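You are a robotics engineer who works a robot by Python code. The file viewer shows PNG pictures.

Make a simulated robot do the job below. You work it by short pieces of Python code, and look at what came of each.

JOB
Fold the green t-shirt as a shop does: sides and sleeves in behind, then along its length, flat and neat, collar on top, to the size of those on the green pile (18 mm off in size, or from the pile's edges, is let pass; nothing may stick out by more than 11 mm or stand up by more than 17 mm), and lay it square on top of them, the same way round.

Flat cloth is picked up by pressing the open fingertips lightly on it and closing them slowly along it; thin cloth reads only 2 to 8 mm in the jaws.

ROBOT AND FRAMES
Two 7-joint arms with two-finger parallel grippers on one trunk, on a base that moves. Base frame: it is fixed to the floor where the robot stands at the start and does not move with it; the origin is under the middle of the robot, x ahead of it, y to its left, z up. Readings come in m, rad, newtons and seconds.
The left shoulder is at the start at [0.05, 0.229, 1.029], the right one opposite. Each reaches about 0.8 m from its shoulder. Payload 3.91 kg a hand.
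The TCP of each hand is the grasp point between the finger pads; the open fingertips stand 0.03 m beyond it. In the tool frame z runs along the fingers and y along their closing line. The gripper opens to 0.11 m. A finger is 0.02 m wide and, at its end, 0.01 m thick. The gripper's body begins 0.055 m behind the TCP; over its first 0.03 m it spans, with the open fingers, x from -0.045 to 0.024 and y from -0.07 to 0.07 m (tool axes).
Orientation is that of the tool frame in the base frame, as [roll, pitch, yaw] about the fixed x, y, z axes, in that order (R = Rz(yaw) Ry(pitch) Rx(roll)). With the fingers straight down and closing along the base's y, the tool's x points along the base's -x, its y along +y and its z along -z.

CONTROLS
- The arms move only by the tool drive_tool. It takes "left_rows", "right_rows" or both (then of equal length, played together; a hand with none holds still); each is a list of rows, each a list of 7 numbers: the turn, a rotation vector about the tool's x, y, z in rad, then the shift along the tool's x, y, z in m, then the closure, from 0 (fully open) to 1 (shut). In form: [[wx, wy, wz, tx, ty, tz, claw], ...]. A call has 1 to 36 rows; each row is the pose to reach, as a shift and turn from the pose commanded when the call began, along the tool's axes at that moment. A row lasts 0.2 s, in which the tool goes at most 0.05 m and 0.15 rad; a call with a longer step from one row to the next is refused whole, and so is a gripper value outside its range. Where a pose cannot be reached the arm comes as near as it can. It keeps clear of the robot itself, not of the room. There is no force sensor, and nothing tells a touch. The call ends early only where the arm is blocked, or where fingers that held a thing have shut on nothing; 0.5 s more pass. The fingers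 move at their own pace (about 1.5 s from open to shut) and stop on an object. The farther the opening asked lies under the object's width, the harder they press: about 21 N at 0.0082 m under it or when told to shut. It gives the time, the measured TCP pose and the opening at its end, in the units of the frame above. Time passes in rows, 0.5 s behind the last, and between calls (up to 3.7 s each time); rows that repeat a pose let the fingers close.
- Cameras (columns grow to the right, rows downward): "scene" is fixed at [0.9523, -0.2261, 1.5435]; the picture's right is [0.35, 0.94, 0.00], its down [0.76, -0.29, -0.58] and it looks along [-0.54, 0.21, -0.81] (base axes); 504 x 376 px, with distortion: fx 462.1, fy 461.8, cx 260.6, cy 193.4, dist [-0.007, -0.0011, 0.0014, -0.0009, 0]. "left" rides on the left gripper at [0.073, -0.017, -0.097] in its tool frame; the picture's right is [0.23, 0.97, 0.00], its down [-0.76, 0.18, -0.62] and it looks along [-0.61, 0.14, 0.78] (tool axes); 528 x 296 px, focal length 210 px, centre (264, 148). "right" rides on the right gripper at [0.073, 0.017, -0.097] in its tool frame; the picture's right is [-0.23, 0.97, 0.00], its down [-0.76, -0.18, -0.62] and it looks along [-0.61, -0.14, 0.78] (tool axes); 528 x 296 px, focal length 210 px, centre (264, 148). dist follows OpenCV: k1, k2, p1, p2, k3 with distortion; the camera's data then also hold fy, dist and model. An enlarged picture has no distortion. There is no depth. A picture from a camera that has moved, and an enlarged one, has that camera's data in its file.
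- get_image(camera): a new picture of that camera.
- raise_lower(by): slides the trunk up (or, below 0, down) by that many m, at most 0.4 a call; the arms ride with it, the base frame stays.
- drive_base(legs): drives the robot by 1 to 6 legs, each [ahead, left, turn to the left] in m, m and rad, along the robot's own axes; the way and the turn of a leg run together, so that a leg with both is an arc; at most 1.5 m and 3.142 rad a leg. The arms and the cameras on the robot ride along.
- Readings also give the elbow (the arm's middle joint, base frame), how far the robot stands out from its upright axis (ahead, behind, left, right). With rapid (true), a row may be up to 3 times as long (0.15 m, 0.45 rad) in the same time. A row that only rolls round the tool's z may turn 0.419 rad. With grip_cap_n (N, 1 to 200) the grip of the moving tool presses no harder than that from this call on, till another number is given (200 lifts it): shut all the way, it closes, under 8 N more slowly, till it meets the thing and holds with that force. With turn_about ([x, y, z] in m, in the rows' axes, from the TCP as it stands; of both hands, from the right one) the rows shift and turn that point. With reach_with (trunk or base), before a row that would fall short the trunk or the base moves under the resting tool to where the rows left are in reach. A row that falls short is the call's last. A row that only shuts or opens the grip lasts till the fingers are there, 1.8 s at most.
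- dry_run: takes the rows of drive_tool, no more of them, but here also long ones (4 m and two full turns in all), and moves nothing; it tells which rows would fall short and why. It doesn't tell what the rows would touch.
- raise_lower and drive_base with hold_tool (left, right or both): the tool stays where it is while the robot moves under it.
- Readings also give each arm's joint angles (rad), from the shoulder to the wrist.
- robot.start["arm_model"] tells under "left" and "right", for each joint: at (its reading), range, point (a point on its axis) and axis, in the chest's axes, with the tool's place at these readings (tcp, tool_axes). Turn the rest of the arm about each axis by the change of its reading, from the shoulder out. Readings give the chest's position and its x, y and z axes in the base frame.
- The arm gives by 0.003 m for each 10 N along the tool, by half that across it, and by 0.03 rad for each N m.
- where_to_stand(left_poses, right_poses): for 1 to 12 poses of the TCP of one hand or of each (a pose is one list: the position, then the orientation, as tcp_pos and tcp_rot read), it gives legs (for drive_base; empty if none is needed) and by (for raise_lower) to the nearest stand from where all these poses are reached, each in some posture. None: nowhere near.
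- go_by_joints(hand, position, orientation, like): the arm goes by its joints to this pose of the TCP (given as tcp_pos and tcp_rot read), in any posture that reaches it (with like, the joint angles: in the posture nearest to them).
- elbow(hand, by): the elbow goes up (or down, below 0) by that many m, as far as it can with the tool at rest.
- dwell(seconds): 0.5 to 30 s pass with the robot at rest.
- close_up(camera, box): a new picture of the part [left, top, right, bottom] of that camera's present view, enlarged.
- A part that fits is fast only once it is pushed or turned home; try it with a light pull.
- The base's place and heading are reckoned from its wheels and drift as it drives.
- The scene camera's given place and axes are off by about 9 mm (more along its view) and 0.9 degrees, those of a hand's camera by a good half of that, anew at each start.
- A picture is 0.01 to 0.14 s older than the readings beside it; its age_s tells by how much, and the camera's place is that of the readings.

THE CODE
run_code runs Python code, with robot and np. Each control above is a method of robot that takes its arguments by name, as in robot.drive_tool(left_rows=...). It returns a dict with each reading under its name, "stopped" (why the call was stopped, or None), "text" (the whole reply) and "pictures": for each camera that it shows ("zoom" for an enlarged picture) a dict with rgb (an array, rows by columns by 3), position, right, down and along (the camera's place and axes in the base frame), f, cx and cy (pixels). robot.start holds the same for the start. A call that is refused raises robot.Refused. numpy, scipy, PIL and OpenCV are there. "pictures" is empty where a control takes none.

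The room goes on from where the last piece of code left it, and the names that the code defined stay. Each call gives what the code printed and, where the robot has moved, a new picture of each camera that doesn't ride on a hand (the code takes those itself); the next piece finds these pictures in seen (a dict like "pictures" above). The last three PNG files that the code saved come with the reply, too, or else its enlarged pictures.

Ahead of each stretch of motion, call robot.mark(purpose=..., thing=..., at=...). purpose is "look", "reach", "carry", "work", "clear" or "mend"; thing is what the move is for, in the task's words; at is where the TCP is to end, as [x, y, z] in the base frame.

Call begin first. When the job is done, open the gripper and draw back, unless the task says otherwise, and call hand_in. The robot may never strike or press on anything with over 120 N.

Request:
begin()

```text
The code runs in /workdir/runs/start0.
time: 0.0
left_tcp_pos: [0.4761, 0.1599, 1.0949]
left_tcp_rot: [-3.14, 0.0, 3.133]
left_finger_gap: 0.1099
left_joint angles: [2.393, 0.464, -2.033, 1.346, -0.867, 1.705, -2.393]
left_elbow: [0.251, 0.352, 1.232]
right_tcp_pos: [0.3757, -0.186, 1.1357]
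right_tcp_rot: [-3.14, 0.0, 3.133]
right_finger_gap: 0.1099
right_joint angles: [2.66, 0.642, -2.061, 1.653, -0.737, 1.765, -2.26]
right_elbow: [0.1778, -0.4011, 1.2538]
trunk travel left (down, up): [-0.249, 0.254]
robot x, y, heading: [-0.0044, -0.002, -0.0]
stands out: [0.52, 0.3, 0.43, 0.47]
chest position: [-0.0001, 0.0001, 1.0289]
chest axes: [[1.0, 0.0, 0.0], [0.0, 1.0, 0.0], [0.0, 0.0, 1.0]]
at 0 s; pictures: scene
```

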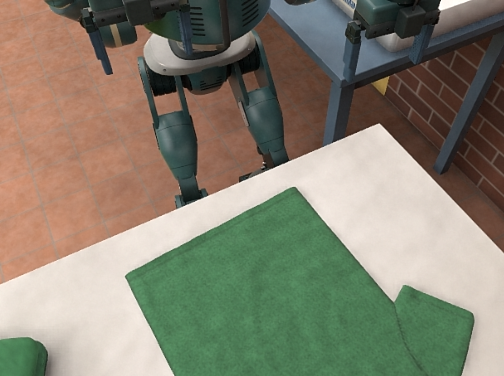

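```python
from PIL import Image
import cv2, json
print(robot.start.keys())
print(robot.start['text'])
print(robot.start['arm_model'])
P={}
for c in ['scene','left','right']:
    r=robot.get_image(camera=c)
    p=r['pictures'][c]; P[c]=p
    print(c,{k:v for k,v in p.items() if k!='rgb'})
    Image.fromarray(p['rgb']).resize((p['rgb'].shape[1]*2,p['rgb'].shape[0]*2),Image.LANCZOS).save(c+'.png')
```

```text
dict_keys(['stopped', 'text', 'time', 'left_tcp_pos', 'left_tcp_rot', 'left_finger_gap', 'left_joint angles', 'left_elbow', 'right_tcp_pos', 'right_tcp_rot', 'right_finger_gap', 'right_joint angles', 'right_elbow', 'trunk travel left (down, up)', 'robot x, y, heading', 'stands out', 'chest position', 'chest axes', 'pictures', 'arm_model'])
time: 0.0
left_tcp_pos: [0.4761, 0.1599, 1.0949]
left_tcp_rot: [-3.14, 0.0, 3.133]
left_finger_gap: 0.1099
left_joint angles: [2.393, 0.464, -2.033, 1.346, -0.867, 1.705, -2.393]
left_elbow: [0.251, 0.352, 1.232]
right_tcp_pos: [0.3757, -0.186, 1.1357]
right_tcp_rot: [-3.14, 0.0, 3.133]
right_finger_gap: 0.1099
right_joint angles: [2.66, 0.642, -2.061, 1.653, -0.737, 1.765, -2.26]
right_elbow: [0.1778, -0.4011, 1.2538]
trunk travel left (down, up): [-0.249, 0.254]
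robot x, y, heading: [-0.0044, -0.002, -0.0]
stands out: [0.52, 0.3, 0.43, 0.47]
chest position: [-0.0001, 0.0001, 1.0289]
chest axes: [[1.0, 0.0, 0.0], [0.0, 1.0, 0.0], [0.0, 0.0, 1.0]]
{'left': {'at': [2.39232, 0.46478, -2.03348, 1.34652, -0.86673, 1.70554, -2.39285], 'range': [[-1.15192, 2.96706], [-0.40143, 2.56563], [-2.56563, 2.56563], [0.03491, 2.51327], [-2.86234, 2.86234], [-2.00713, 2.00713], [-3.00197, 3.00197]], 'point': [[0.05, 0.1646, 0.0], [0.05, 0.229, 0.0], [0.1066, 0.2707, 0.0609], [0.2508, 0.3519, 0.2027], [0.3291, 0.2989, 0.2285], [0.4761, 0.1602, 0.2561], [0.4761, 0.1601, 0.2011]], 'axis': [[0.0, -1.0, 0.0], [-0.7322, 0.0, 0.6811], [-0.6089, -0.4482, -0.6545], [0.5189, 0.399, -0.756], [-0.7204, 0.6802, -0.1354], [0.6867, 0.727, -0.0012], [0.0, 0.0016, 1.0]], 'slides': [False, False, False, False, False, False, False], 'tcp': [0.4761, 0.1599, 0.0661], 'tool_axes': [[-1.0, 0.0081, 0.0], [0.0081, 1.0, -0.0016], [0.0, -0.0016, -1.0]]}, 'right': {'at': [2.65988, 0.6428, -2.06176, 1.65283, -0.73705, 1.76383, -2.26003], 'range': [[-1.15192, 2.96706], [-0.40143, 2.56563], [-2.56563, 2.56563], [0.03491, 2.51327], [-2.86234, 2.86234], [-2.00713, 2.00713], [-3.00197, 3.00197]], 'point': [[0.05, -0.1646, 0.0], [0.05, -0.229, 0.0], [0.0845, -0.2847, 0.066], [0.1782, -0.4007, 0.2249], [0.2472, -0.3392, 0.2578], [0.3757, -0.1857, 0.2968], [0.3757, -0.1858, 0.2418]], 'axis': [[0.0, -1.0, 0.0], [0.8862, 0.0, -0.4632], [0.3708, -0.5994, 0.7094], [-0.6506, 0.3774, 0.659], [0.6301, 0.7526, 0.1911], [-0.7667, 0.6421, -0.001], [0.0002, -0.0012, -1.0]], 'slides': [False, False, False, False, False, False, False], 'tcp': [0.3757, -0.1859, 0.1068], 'tool_axes': [[-1.0, 0.008, -0.0003], [0.008, 1.0, -0.0012], [0.0002, -0.0012, -1.0]]}}
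scene {'position': array([ 0.9523, -0.2261,  1.5435]), 'right': array([0.3539, 0.9353, 0.    ]), 'down': array([ 0.7604, -0.2878, -0.5822]), 'along': array([-0.5445,  0.206 , -0.8131]), 'f': 462.1, 'cx': 260.6, 'cy': 193.4, 'fy': 461.8, 'dist': array([-0.007 , -0.0011,  0.0014, -0.0009,  0.    ]), 'model': 'radial', 'age_s': 0.083}
left {'position': array([0.4039, 0.1435, 1.1922]), 'right': array([-0.2203,  0.9755, -0.0014]), 'down': array([0.763 , 0.1732, 0.6227]), 'along': array([ 0.6076,  0.1362, -0.7824]), 'f': 210.4, 'cx': 264.0, 'cy': 148.0, 'age_s': 0.085}
right {'position': array([ 0.3034, -0.169 ,  1.2316]), 'right': array([ 0.234 ,  0.9722, -0.0012]), 'down': array([ 0.7604, -0.1822,  0.6234]), 'along': array([ 0.6059, -0.1468, -0.7819]), 'f': 210.4, 'cx': 264.0, 'cy': 148.0, 'age_s': 0.091}
at 0 s; pictures: scene.png, left.png, right.png
```

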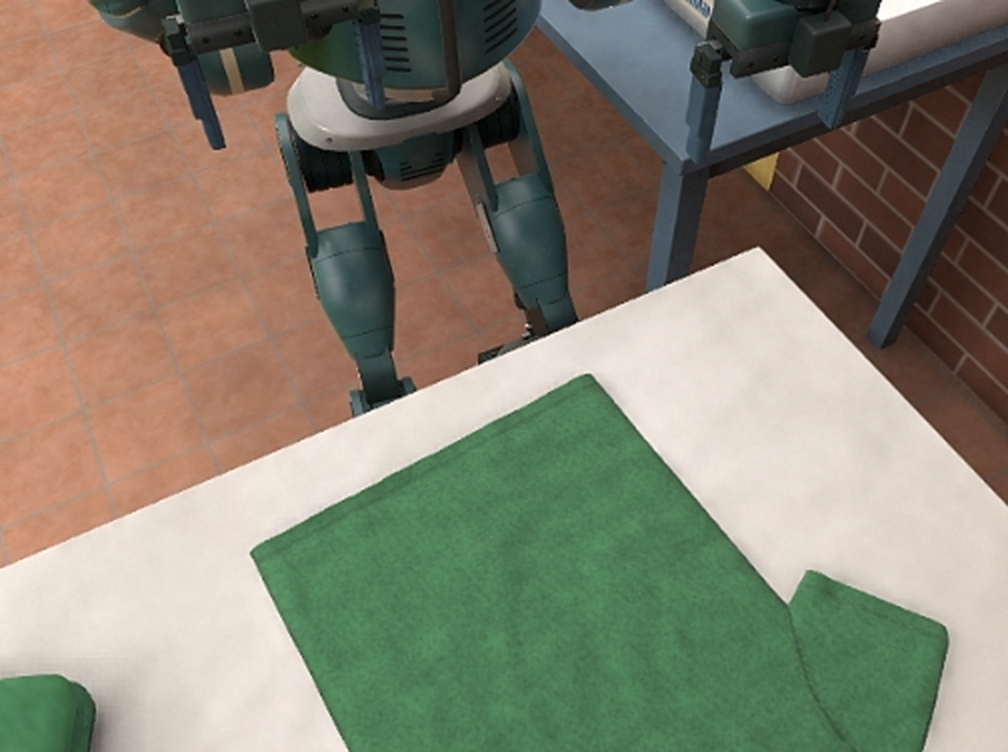

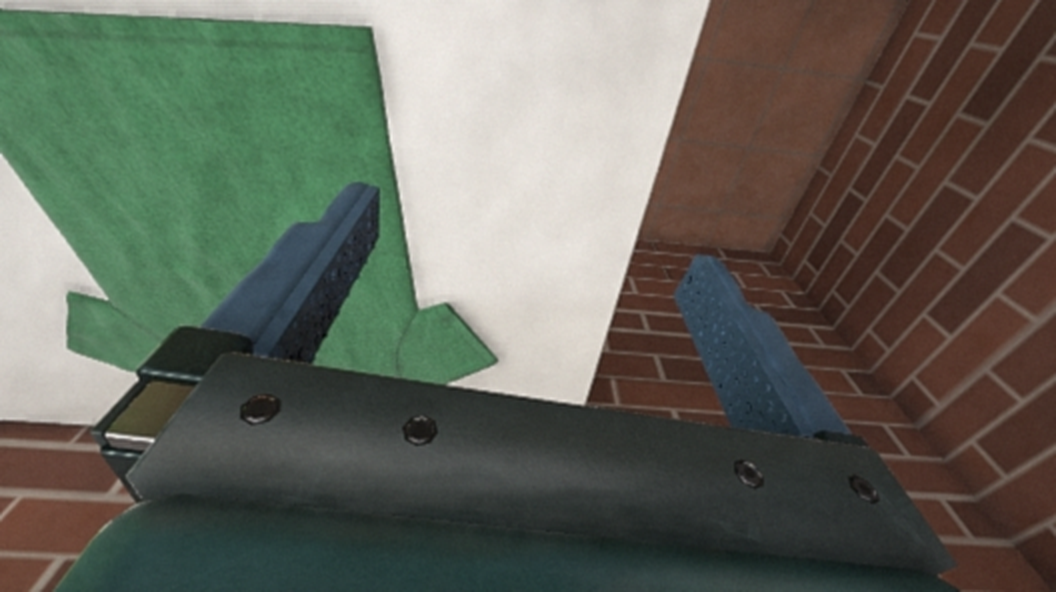

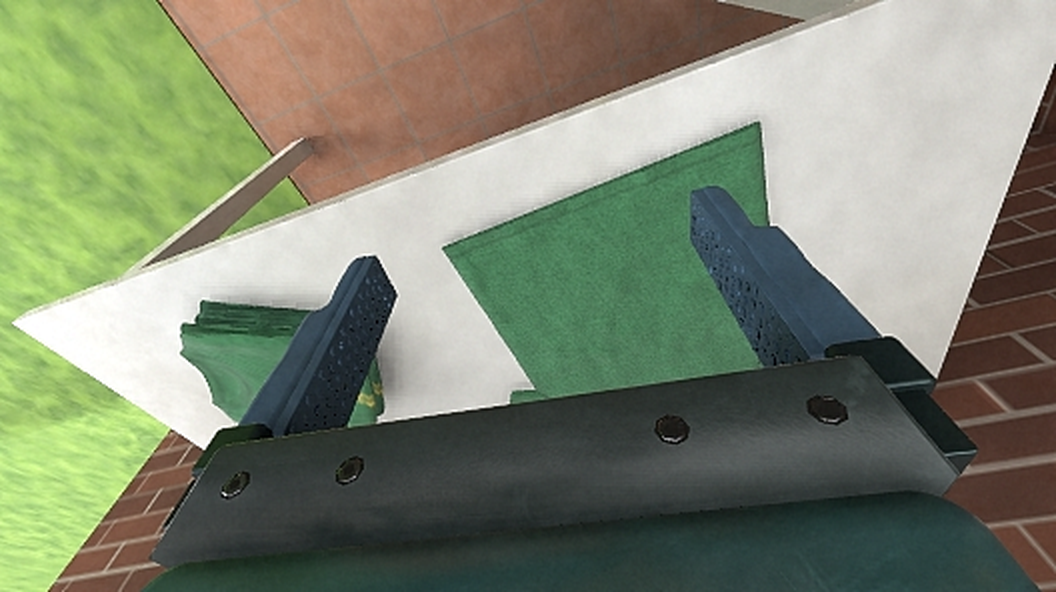

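```python
def ray(p,u,v):
    if 'dist' in p and p.get('dist') is not None and np.any(np.array(p['dist'])!=0):
        K=np.array([[p['f'],0,p['cx']],[0,p.get('fy',p['f']),p['cy']],[0,0,1]])
        x,y=cv2.undistortPoints(np.array([[[u,v]]],float),K,np.array(p['dist']))[0,0]
    else:
        x=(u-p['cx'])/p['f']; y=(v-p['cy'])/p.get('fy',p['f'])
    d=np.array(p['along'])+x*np.array(p['right'])+y*np.array(p['down'])
    return np.array(p['position']),d/np.linalg.norm(d)
def onz(p,u,v,z):
    o,d=ray(p,u,v); return o+d*(z-o[2])/d[2]
def tri(obs):
    A=np.zeros((3,3));b=np.zeros(3);rs=[]
    for p,u,v in obs:
        o,d=ray(p,u,v);M=np.eye(3)-np.outer(d,d);A+=M;b+=M@o;rs.append((o,M))
    X=np.linalg.solve(A,b)
    return X,[float(np.linalg.norm(M@(X-o))) for o,M in rs]
def proj(p,X):
    X=np.asarray(X,float);D=X-np.array(p['position'])
    z=D@np.array(p['along']);x=D@np.array(p['right'])/z;y=D@np.array(p['down'])/z
    if p.get('dist') is not None:
        k1,k2,p1,p2,k3=p['dist'];r2=x*x+y*y;s=1+k1*r2+k2*r2*r2
        x,y=x*s+2*p1*x*y+p2*(r2+2*x*x),y*s+p1*(r2+2*y*y)+2*p2*x*y
    u=p['cx']+p['f']*x;v=p['cy']+p.get('fy',p['f'])*y
    return np.where(z>0,u,-1e4),np.where(z>0,v,-1e4)
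def ortho(p,z,xr=(0.2,1.1),yr=(-0.9,0.5),s=800,grid=0.1):
    # up = +x, left = +y
    xs=xr[1]-np.arange(int((xr[1]-xr[0])*s))/s; ys=yr[1]-np.arange(int((yr[1]-yr[0])*s))/s
    Y,X=np.meshgrid(ys,xs);W=np.stack([X,Y,np.full_like(X,z)],-1)
    u,v=proj(p,W)
    im=cv2.remap(p['rgb'],u.astype(np.float32),v.astype(np.float32),cv2.INTER_CUBIC)
    im=np.ascontiguousarray(im)
    if grid:
        ov=im.copy()
        for x in np.arange(np.ceil(xr[0]/grid)*grid,xr[1],grid):
            r=int(round((xr[1]-x)*s));cv2.line(ov,(0,r),(im.shape[1],r),(255,0,0),1);cv2.putText(im,'%.2f'%x,(2,r-2),0,0.4,(255,255,0),1);cv2.putText(ov,'%.2f'%x,(2,r-2),0,0.4,(255,255,0),1)
        for y in np.arange(np.ceil(yr[0]/grid)*grid,yr[1],grid):
            c=int(round((yr[1]-y)*s));cv2.line(ov,(c,0),(c,im.shape[0]),(255,0,0),1);cv2.putText(im,'%.2f'%y,(c+2,12),0,0.4,(255,255,0),1);cv2.putText(ov,'%.2f'%y,(c+2,12),0,0.4,(255,255,0),1)
        im=cv2.addWeighted(im,0.65,ov,0.35,0)
    return im
def save(im,n,k=1):
    I=Image.fromarray(im)
    if k!=1: I=I.resize((int(I.width*k),int(I.height*k)),Image.LANCZOS)
    I.save(n)
print(tri([(P['scene'],294,187.2),(P['left'],186,13.7),(P['right'],380,61)]))
print(tri([(P['scene'],294,187.2),(P['left'],186,13.7)]))
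print(tri([(P['scene'],125.2,276),(P['right'],221.3,123.3)]))
print(tri([(P['scene'],404,285),(P['left'],224,151.3)]))
print(tri([(P['scene'],474,315),(P['left'],248.5,180)]))
z=0.75
for c in P: save(ortho(P[c],z),'o_'+c+'.png')
```

```text
(array([0.4717379 , 0.02740961, 0.80468199]), [0.004104657781029258, 0.00558204070839184, 0.007112255283497432])
(array([0.46870917, 0.03068531, 0.8045481 ]), [0.0028770237866297516, 0.0028770237866297993])
(array([ 0.53812398, -0.32613065,  0.80447323]), [0.003964714711805949, 0.003964714711805942])
(array([0.72901537, 0.12033537, 0.8123226 ]), [0.00032234636113744774, 0.00032234636113739445])
(array([0.81520834, 0.19651381, 0.81226787]), [0.0032158438230594577, 0.003215843823059492])
at 0 s; pictures: o_scene.png, o_left.png, o_right.png
```

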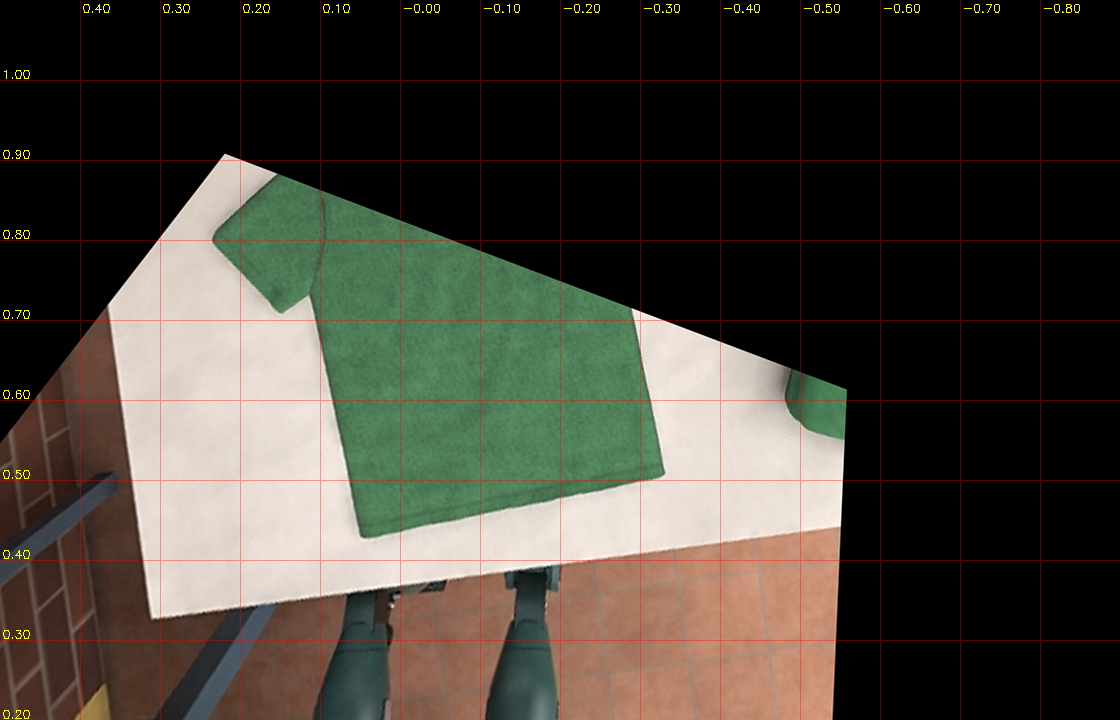

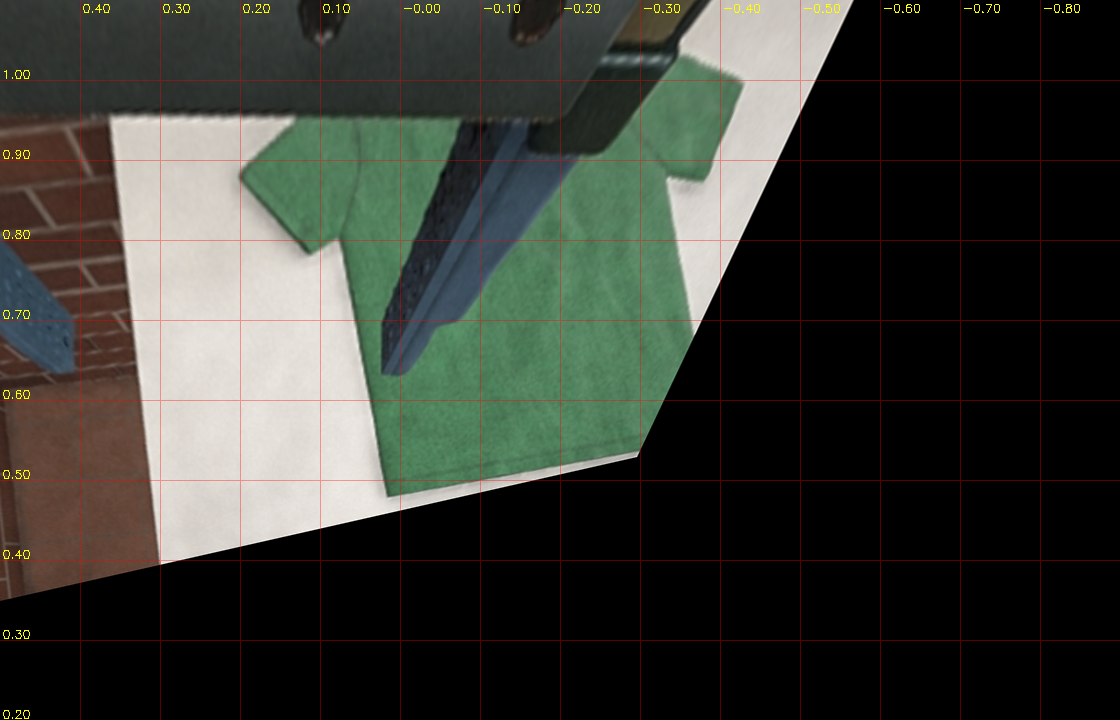

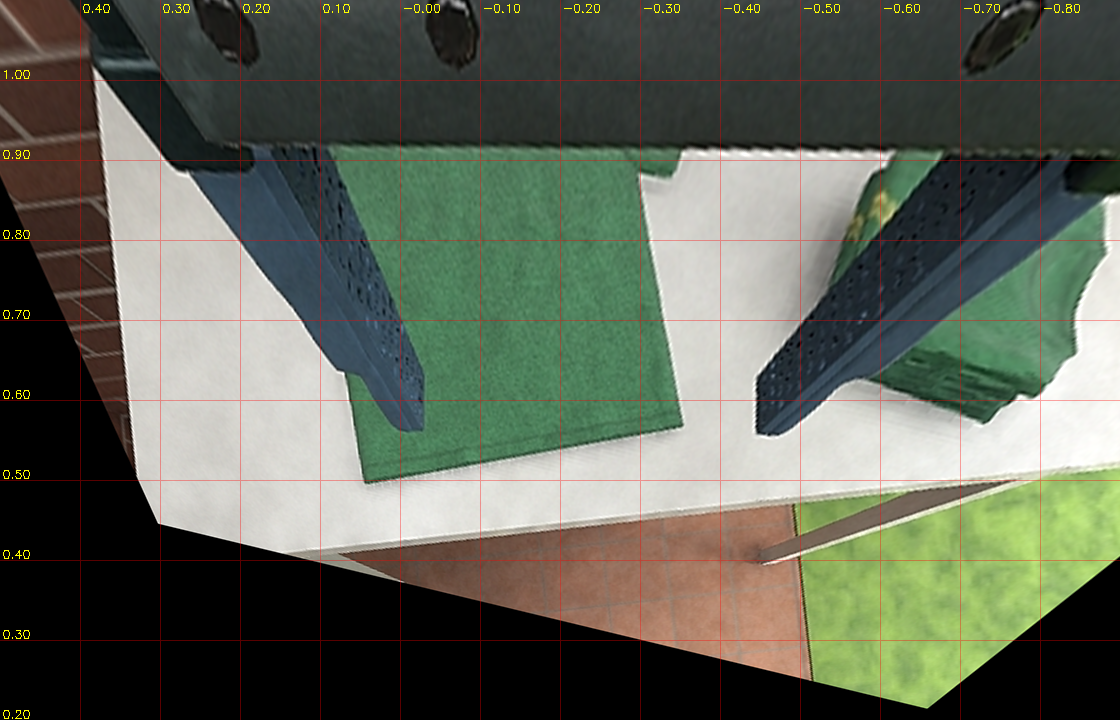

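```python
z=0.803
a=[ortho(P[c],z,xr=(0.3,1.1),yr=(-0.9,0.4),s=700) for c in P]
save(np.vstack(a),'o_all.png')
r=robot.close_up(camera='right',box=[70,120,220,235]); Zp=r['pictures']['zoom']; save(Zp['rgb'],'z1.png'); print({k:v for k,v in Zp.items() if k!='rgb'},Zp['rgb'].shape)
r=robot.close_up(camera='scene',box=[0,310,88,376]); Zs=r['pictures']['zoom']; save(Zs['rgb'],'z2.png')
```

```text
{'position': array([ 0.3034, -0.169 ,  1.2316]), 'right': array([ 0.234 ,  0.9722, -0.0012]), 'down': array([ 0.7604, -0.1822,  0.6234]), 'along': array([ 0.6059, -0.1468, -0.7819]), 'f': 541.4, 'cx': 570.3, 'cy': 72.1, 'age_s': 0.091} (296, 528, 3)
at 0 s; pictures: o_all.png, z1.png, z2.png
```

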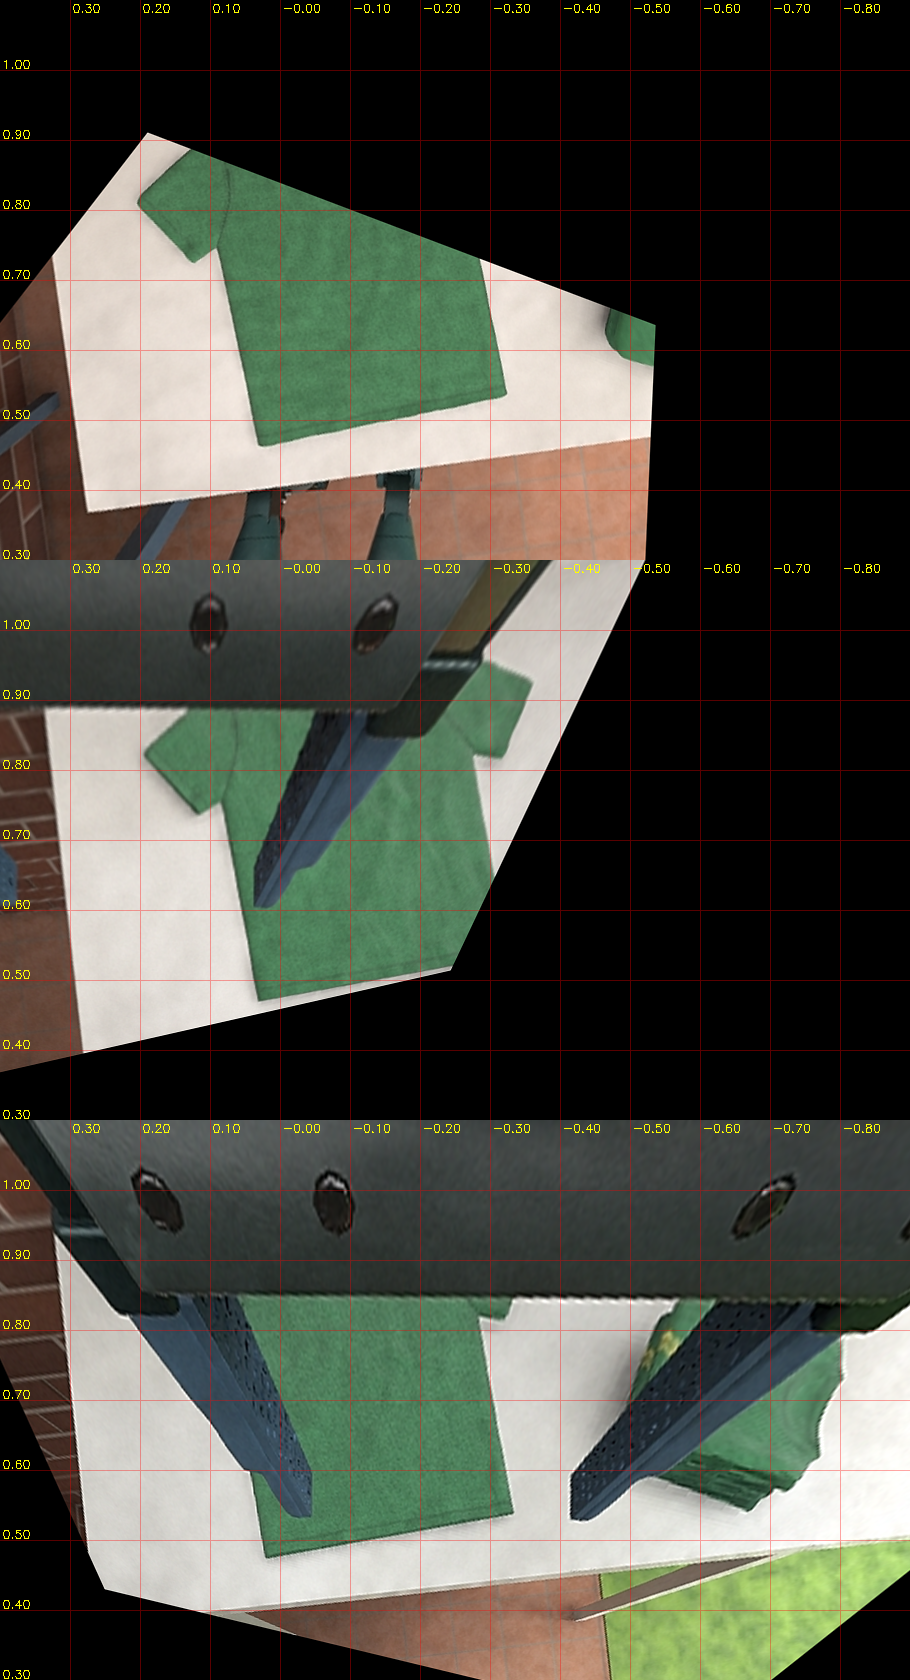

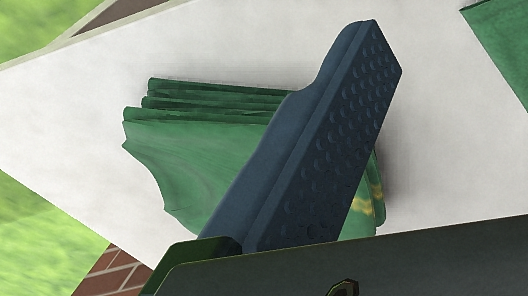

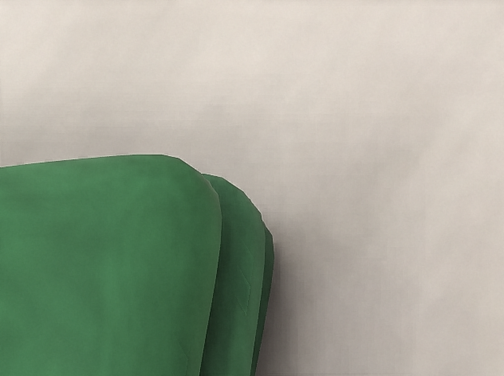

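```python
r=robot.close_up(camera='scene',box=[100,0,340,220]); Zs=r['pictures']['zoom']
im=Zs['rgb'].copy(); im=cv2.resize(im,None,fx=2,fy=2,interpolation=cv2.INTER_CUBIC)
for z in np.arange(0.0,1.11,0.1):
    for x,c in [(0,(255,255,0)),(0.1,(255,0,0)),(0.2,(0,255,255))]:
        u,v=proj(Zs,np.array([x,0,z])); cv2.circle(im,(int(u*2),int(v*2)),3,c,-1); cv2.putText(im,'%.1f'%z,(int(u*2)+4,int(v*2)),0,0.35,c,1)
save(im,'z2.png')
z=0.803
for c,u,v in [('left',0,210),('left',40,212),('left',294,200),('left',354,0),('scene',380,123.5),('scene',0,284),('right',6,162),('right',104,222),('right',440,0)]:
    print(c,u,v,onz(P[c],u,v,z).round(3))
print(robot.where_to_stand(left_poses=[[0.93,0.08,0.83,np.pi,0,np.pi]],right_poses=[[0.5,0.0,0.83,np.pi,0,np.pi]])['text'])
```

```text
left 0 210 [ 1.127 -0.532  0.803]
left 40 212 [ 1.111 -0.416  0.803]
left 294 200 [0.877 0.34  0.803]
left 354 0 [0.396 0.281 0.803]
scene 380 123.5 [0.372 0.276 0.803]
scene 0 284 [ 0.477 -0.528  0.803]
right 6 162 [ 0.518 -0.953  0.803]
right 104 222 [ 0.834 -0.894  0.803]
right 440 0 [0.397 0.11  0.803]
legs: [[0.675, 0.525, 0.0], [0.0, 0.0, -1.571]]
by: 0.0
at 0 s; pictures: scene, z2.png
```

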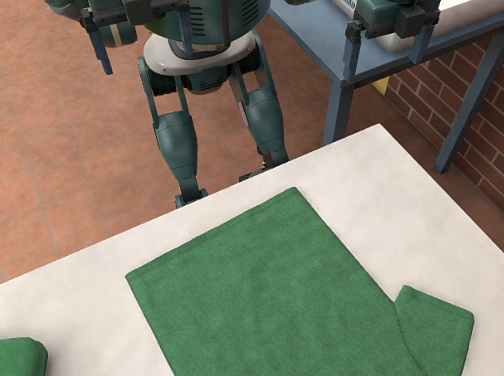

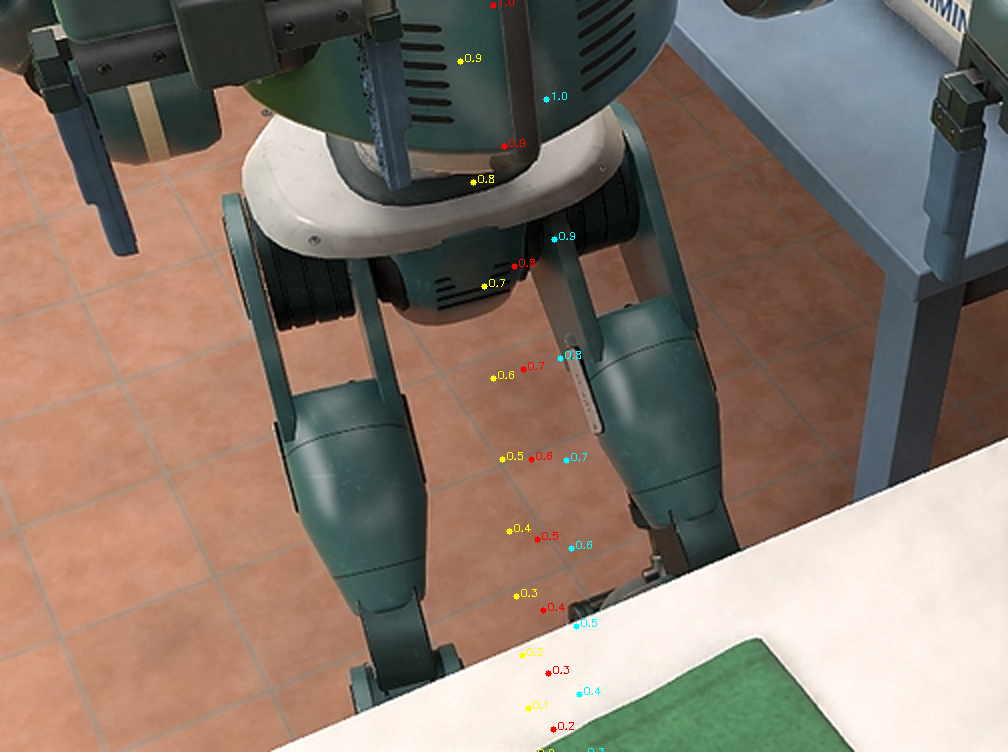

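```python
from scipy.spatial.transform import Rotation as Rot
from scipy.optimize import least_squares
AM=robot.start['arm_model']
def fk(side,q):
    m=AM[side]; R=np.eye(3); t=np.zeros(3); pts=[]
    for i in range(7):
        ax=np.array(m['axis'][i]); ax/=np.linalg.norm(ax); p=np.array(m['point'][i])
        pts.append(R@p+t)
        Ri=Rot.from_rotvec(ax*(q[i]-m['at'][i])).as_matrix()
        t=R@(p-Ri@p)+t; R=R@Ri
    return R@np.array(m['tcp'])+t, R@np.array(m['tool_axes']).T, np.array(pts)
for s in ['left','right']:
    p,R,pts=fk(s,AM[s]['at']); print(np.linalg.norm(pts[3]-pts[1]),np.linalg.norm(pts[5]-pts[3]),np.linalg.norm(p-pts[5]))
    q=np.array(AM[s]['at']); q[3]=0.035; p,R,pts=fk(s,q); print('max',np.linalg.norm(pts[5]-pts[1]))
    q[3]=2.51; p,R,pts=fk(s,q); print('min',np.linalg.norm(pts[5]-pts[1]))
    p,R,pts=fk(s,np.zeros(7)); print(p.round(3),R.round(2),pts.round(3))
print('leg foot',onz(P['right'],155,70,0),onz(P['right'],360,0,0.0))
for z in [0.7,0.75,0.8]: print('blue',onz(P['scene'],345,82,z))
print(onz(P['scene'],440,173,0))
```

```text
0.31066435263801995 0.3006002994010485 0.19000023684195766
max 0.6105573962283493
min 0.2277236612705839
[ 0.05   0.229 -0.8  ] [[-1.  0. -0.]
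 [ 0.  1. -0.]
 [ 0. -0. -1.]] [[ 0.05   0.165  0.   ]
 [ 0.05   0.229  0.   ]
 [ 0.05   0.229 -0.093]
 [ 0.07   0.229 -0.31 ]
 [ 0.05   0.229 -0.406]
 [ 0.05   0.229 -0.61 ]
 [ 0.05   0.229 -0.665]]
0.3106382783882244 0.3006673577227831 0.19000010526312874
max 0.6106013030613747
min 0.22767801901299883
[ 0.05  -0.229 -0.8  ] [[-1. -0.  0.]
 [-0.  1. -0.]
 [-0. -0. -1.]] [[ 0.05  -0.165  0.   ]
 [ 0.05  -0.229  0.   ]
 [ 0.05  -0.229 -0.093]
 [ 0.07  -0.229 -0.31 ]
 [ 0.05  -0.229 -0.406]
 [ 0.05  -0.229 -0.61 ]
 [ 0.05  -0.229 -0.665]]
leg foot [ 0.55008385 -0.878132    0.        ] [0.48273512 0.25965579 0.        ]
blue [0.11982489 0.33439627 0.7       ]
blue [0.16917137 0.30117183 0.75      ]
blue [0.21851785 0.26794739 0.8       ]
[8.83796970e-02 9.16494023e-01 2.22044605e-16]
at 0 s; pictures: none, as the robot has not moved
```

```python
def Rz(a): return Rot.from_euler('z',a).as_matrix()
def Ry(a): return Rot.from_euler('y',a).as_matrix()
def Rx(a): return Rot.from_euler('x',a).as_matrix()
def rpy2R(r): return Rot.from_euler('xyz',r).as_matrix()
def R2rpy(R): return Rot.from_matrix(R).as_euler('xyz')
LAST=robot.start
CMD={s:[np.array(LAST[s+'_tcp_pos']),rpy2R(LAST[s+'_tcp_rot']),0.0] for s in ['left','right']}
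def torows(s,poses):
    p0,R0,_=CMD[s]
    return [list(map(float,np.r_[Rot.from_matrix(R0.T@R).as_rotvec(),R0.T@(p-p0),c])) for p,R,c in poses]
def toolR(yaw,tilt=0,roll=0):
    # camera on the side of heading 'yaw'; fingers lean toward heading by tilt; roll leans them to the left of heading
    return Rz(yaw)@Rx(roll)@Ry(-tilt)@Rx(np.pi)
def tip2tcp(tip,R): return np.array(tip,float)-0.03*R[:,2]
ZT=0.803
def rel(a,b,h,a0=-0.273,b0=0): return np.array([a-a0,b-b0,ZT+h])
def dr(L=None,Rr=None):
    kw={}
    if L: kw['left_rows']=torows('left',L)
    if Rr: kw['right_rows']=torows('right',Rr)
    r=robot.dry_run(**kw); print(r['text']); return r
def pose(tip,R,c): return (tip2tcp(tip,R),R,c)
t=np.radians(38)
L=[pose(rel(0.25,0.25,0.25),toolR(np.pi/2,0),0.6),pose(rel(0.36,0.27,0.1),toolR(0,t),0.6),pose(rel(0.36,0.27,0.0),toolR(0,t),0.6),pose(rel(0.36,0.095,0.17),toolR(0,t),1),pose(rel(0.36,-0.08,0.01),toolR(0,t),1)]
Rr=[pose(rel(0.05,0.0,0.2),toolR(np.pi/2,0),0.6),pose(rel(0.02,0.17,0.08),toolR(0,0),0.6),pose(rel(0.02,0.17,0.0),toolR(0,0),0.6),pose(rel(0.02,0.095,0.075),toolR(0,0),1),pose(rel(0.02,0.02,0.01),toolR(0,0),1)]
r=dr(L,Rr); print(r.keys())
L[0]=pose(rel(0.25,0.25,0.25),toolR(-np.pi/2,0),0.6)
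r=dr(L,Rr)
Rr[0]=pose(rel(0.05,0.0,0.2),toolR(-np.pi/2,0),0.6)
r=dr(L,Rr)
```

```text
left hand would fall short: row 1, 2, 3, 4, 5 (row 1: joint 6, 7 at its end (1 is at the shoulder); short by 0.059 m and 0.908 rad; another posture of the arm reaches the last pose; with reach_with the robot looks for a place from which the rows are in reach)
right hand would fall short: row 2 (row 2: the arm would meet the robot's body; short by 0.018 m and 0.14 rad; another posture of the arm reaches the last pose; with reach_with the robot looks for a place from which the rows are in reach)
dict_keys(['stopped', 'text', 'left hand would fall short', 'right hand would fall short', 'pictures'])
left hand would fall short: row 2, 3, 4, 5 (row 2: joint 7 at its end (1 is at the shoulder); short by 0.099 m and 2.548 rad; another posture of the arm reaches the last pose; with reach_with the robot looks for a place from which the rows are in reach)
right hand would fall short: row 2 (row 2: the arm would meet the robot's body; short by 0.013 m and 0.105 rad; another posture of the arm reaches the last pose; with reach_with the robot looks for a place from which the rows are in reach)
left hand would fall short: row 2, 3, 4, 5 (row 2: joint 7 at its end (1 is at the shoulder); short by 0.099 m and 2.548 rad; another posture of the arm reaches the last pose; with reach_with the robot looks for a place from which the rows are in reach)
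at 0 s; pictures: scene
```

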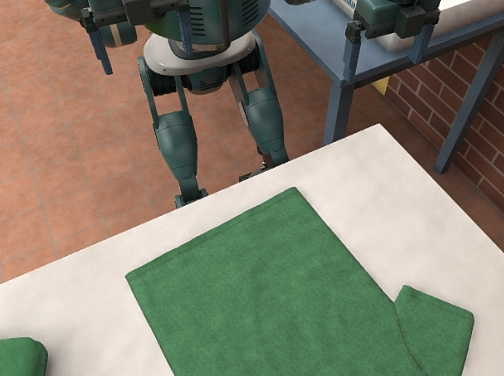

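```python
from scipy.spatial.transform import Slerp
def torows(s,poses):
    p0,R0,_=CMD[s]; out=[]; prev=np.zeros(3)
    for p,R,c in poses:
        w=Rot.from_matrix(R0.T@R).as_rotvec(); n=np.linalg.norm(w)
        if n>1e-6:
            w2=w*(1-2*np.pi/n)
            if np.linalg.norm(w2-prev)<np.linalg.norm(w-prev): w=w2
        prev=w
        out.append(list(map(float,np.r_[w,R0.T@(p-p0),c])))
    return out
def seg(A,B,n,ease=False):
    S=Slerp([0,1],Rot.from_matrix([A[1],B[1]])); o=[]
    for i in range(1,n+1):
        u=i/n
        if ease: u=0.5*u+0.5*(3*u*u-2*u**3)
        o.append((A[0]+(B[0]-A[0])*u,S(u).as_matrix(),A[2]+(B[2]-A[2])*u))
    return o
def chain(s,keys,ns):
    o=[];A=CMD[s]
    for B,n in zip(keys,ns): o+=seg(A,B,n);A=B
    return o
def ik(s,p,R,q0,w=0.02,elb=None):
    rg=np.array(AM[s]['range']); q0=np.clip(q0,rg[:,0]+1e-3,rg[:,1]-1e-3)
    def f(q):
        P_,R_,pts=fk(s,q)
        r=np.r_[(P_-p)*10,Rot.from_matrix(R_@R.T).as_rotvec()*2,w*(q-q0)]
        if elb is not None: r=np.r_[r,0.3*(pts[3][2]-elb)]
        return r
    o=least_squares(f,q0,bounds=(rg[:,0],rg[:,1])); P_,R_,pts=fk(s,o.x)
    return o.x,np.linalg.norm(P_-p),pts
def track(s,poses,q0,ch=np.array([0,0,1.029]),hd=0,every=1):
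    q=np.array(q0)
    for i,(p,R,c) in enumerate(poses):
        q,e,pts=ik(s,Rz(-hd)@(p-ch),Rz(-hd)@R,q)
        if i%every==every-1: print(i,q.round(2),round(e,4),'elbow',(Rz(hd)@pts[3]+ch).round(2))
    return q
Lk=[pose(rel(0.25,0.25,0.25),toolR(-np.pi/2,0),0.6)]+L[1:]
Rk=[pose(rel(0.1,-0.1,0.25),toolR(np.pi/2,0),0.6)]+Rr[1:]
Lp=chain('left',Lk,[4]*5);Rp=chain('right',Rk,[4]*5)
track('left',Lp,AM['left']['at'],every=4);track('right',Rp,AM['right']['at'],every=4)
r=dr(Lp,Rp); r=dr(None,Rp); r=dr(Lp,None)
```

```text
3 [ 2.45  0.46 -2.38  1.16 -0.76  1.64 -1.17] 0.0 elbow [0.24 0.35 1.24]
7 [ 2.32  0.61 -2.57  1.61 -1.51  0.62  0.93] 0.0 elbow [0.25 0.4  1.19]
11 [ 2.09  0.61 -2.57  1.61 -1.87  0.52  1.23] 0.0 elbow [0.28 0.4  1.14]
15 [ 2.28  0.28 -2.26  1.46 -1.43  0.9   1.11] 0.0 elbow [0.29 0.3  1.22]
19 [ 1.9  -0.25 -2.32  1.07 -1.56  0.84  1.44] 0.0 elbow [0.34 0.14 1.11]
3 [ 2.83  0.29 -2.39  1.74 -0.43  1.38 -0.79] 0.0 elbow [ 0.16 -0.3   1.31]
7 [ 2.46 -0.4  -2.03  1.5  -0.52  1.04  1.38] 0.0001 elbow [ 0.23 -0.09  1.24]
11 [ 2.14 -0.4  -2.01  1.53 -0.92  1.01  1.62] 0.0 elbow [ 0.29 -0.09  1.17]
15 [ 2.3  -0.11 -1.93  1.8  -0.87  1.08  1.59] 0.0 elbow [ 0.28 -0.18  1.23]
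19 [ 2.27  0.01 -2.12  2.06 -1.05  0.87  1.65] 0.0 elbow [ 0.29 -0.22  1.22]
every row is in reach
every row is in reach
every row is in reach
at 0 s; pictures: scene
```

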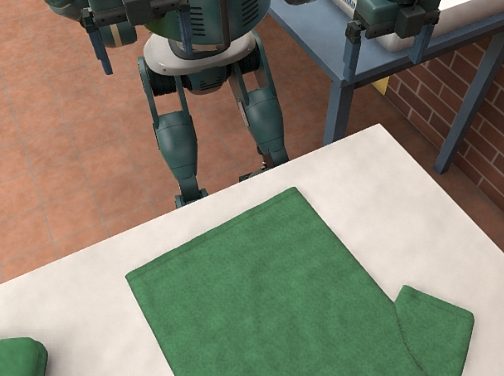

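```python
def sync(r,grip=None):
    global LAST; LAST=r
    for s in ['left','right']:
        CMD[s]=[np.array(r[s+'_tcp_pos']),rpy2R(r[s+'_tcp_rot']),CMD[s][2]]
def snap(*cs):
    o={}
    for c in cs or ('left','right','scene'): o[c]=robot.get_image(camera=c)['pictures'][c]
    return o
th=0.18; d=np.array([0.236+0.0044,-0.195+0.002,0]); v=Rz(-th/2)@d
robot.mark(purpose='reach',thing='green t-shirt (stand square to it at the table)',at=[0.675,0.05,1.095])
r=robot.drive_base(legs=[[float(v[0]),float(v[1]),th]]); print(r['text']); sync(r)
P1=snap()
save(P1['left']['rgb'],'left.png',2);save(P1['right']['rgb'],'right.png',2)
save(np.vstack([ortho(P1[c],ZT,xr=(0.35,1.15),yr=(-0.95,0.35),s=700) for c in ['left','right']]),'o_all.png')
```

```text
time: 2.7
left_tcp_pos: [0.6759, 0.0475, 1.0947]
left_tcp_rot: [-3.14, 0.0, -2.962]
left_finger_gap: 0.1099
left_joint angles: [2.393, 0.464, -2.033, 1.346, -0.867, 1.705, -2.393]
left_elbow: [0.4192, 0.1939, 1.2318]
right_tcp_pos: [0.6417, -0.3108, 1.1357]
right_tcp_rot: [-3.14, 0.0, -2.962]
right_finger_gap: 0.1099
right_joint angles: [2.66, 0.642, -2.061, 1.653, -0.737, 1.765, -2.26]
right_elbow: [0.488, -0.559, 1.2541]
trunk travel left (down, up): [-0.249, 0.254]
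robot x, y, heading: [0.2404, -0.1997, 0.186]
stands out: [0.52, 0.3, 0.43, 0.47]
chest position: [0.2381, -0.1985, 1.0289]
chest axes: [[0.9825, 0.1865, -0.0001], [-0.1865, 0.9825, -0.0002], [0.0001, 0.0003, 1.0]]
at 3 s; pictures: scene, left.png, right.png, o_all.png
```

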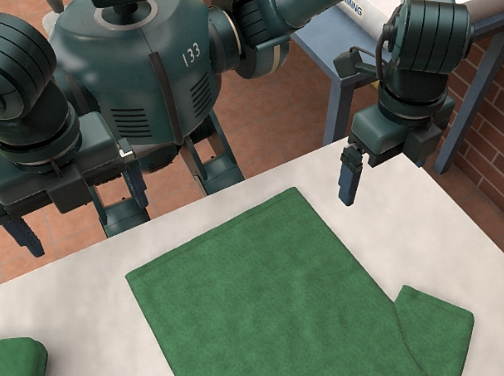

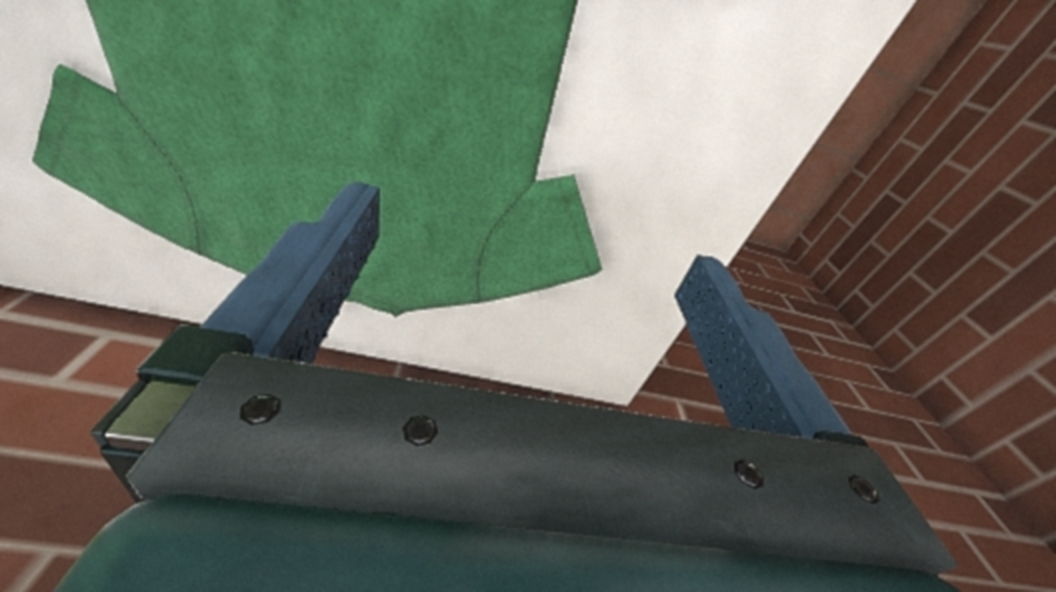

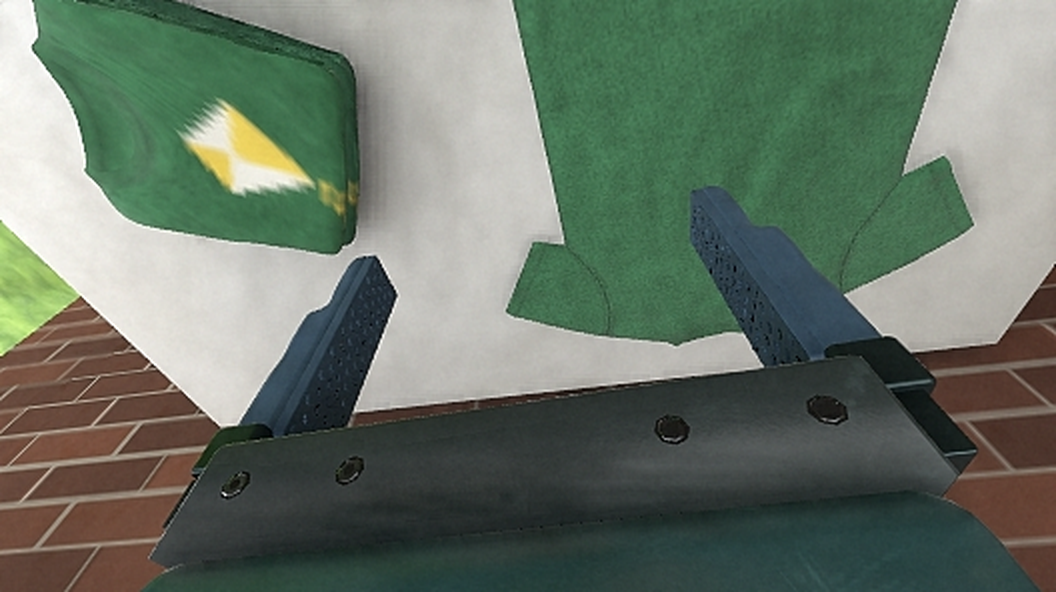

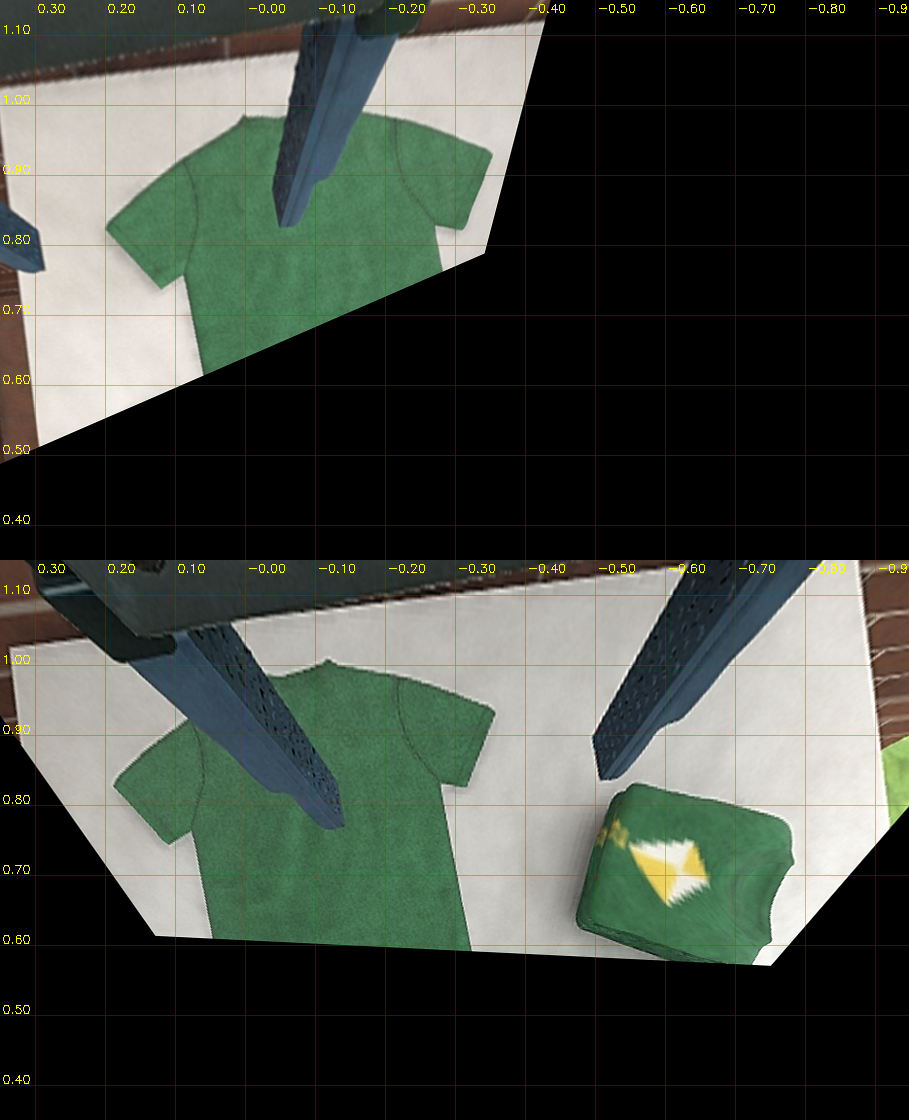

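```python
def zoom(c,box): return robot.close_up(camera=c,box=list(box))['pictures']['zoom']
def hires(c,k=3,rows=None):
    # mosaic of enlargements -> one pinhole picture, k times the size
    p=robot.get_image(camera=c)['pictures'][c]; H,W=p['rgb'].shape[:2]
    out=cv2.resize(p['rgb'],(W*k,H*k),interpolation=cv2.INTER_CUBIC)
    f=p['f']*k; cx=(p['cx']+0.5)*k-0.5; cy=(p['cy']+0.5)*k-0.5
    cx=p['cx']*k; cy=p['cy']*k
    for j in range(rows or k):
        for i in range(k):
            z=zoom(c,[i*W/k,j*H/k,(i+1)*W/k,(j+1)*H/k])
            U,V=np.meshgrid(np.arange(i*W,(i+1)*W),np.arange(j*H,(j+1)*H))
            u=(U-cx)/f*z['f']+z['cx']; v=(V-cy)/f*z.get('fy',z['f'])+z['cy']
            out[j*H:(j+1)*H,i*W:(i+1)*W]=cv2.remap(z['rgb'],u.astype(np.float32),v.astype(np.float32),cv2.INTER_LINEAR,borderMode=cv2.BORDER_REPLICATE)
    return dict(rgb=out,position=p['position'],right=p['right'],down=p['down'],along=p['along'],f=f,cx=cx,cy=cy,cam=c,k=k)
H1={c:hires(c,3) for c in ['left','right','scene']}
save(H1['right']['rgb'][:620],'right.png');save(H1['left']['rgb'][:660],'left.png');save(H1['scene']['rgb'],'scene.png')
```

```text
at 3 s; pictures: right.png, left.png, scene.png
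```

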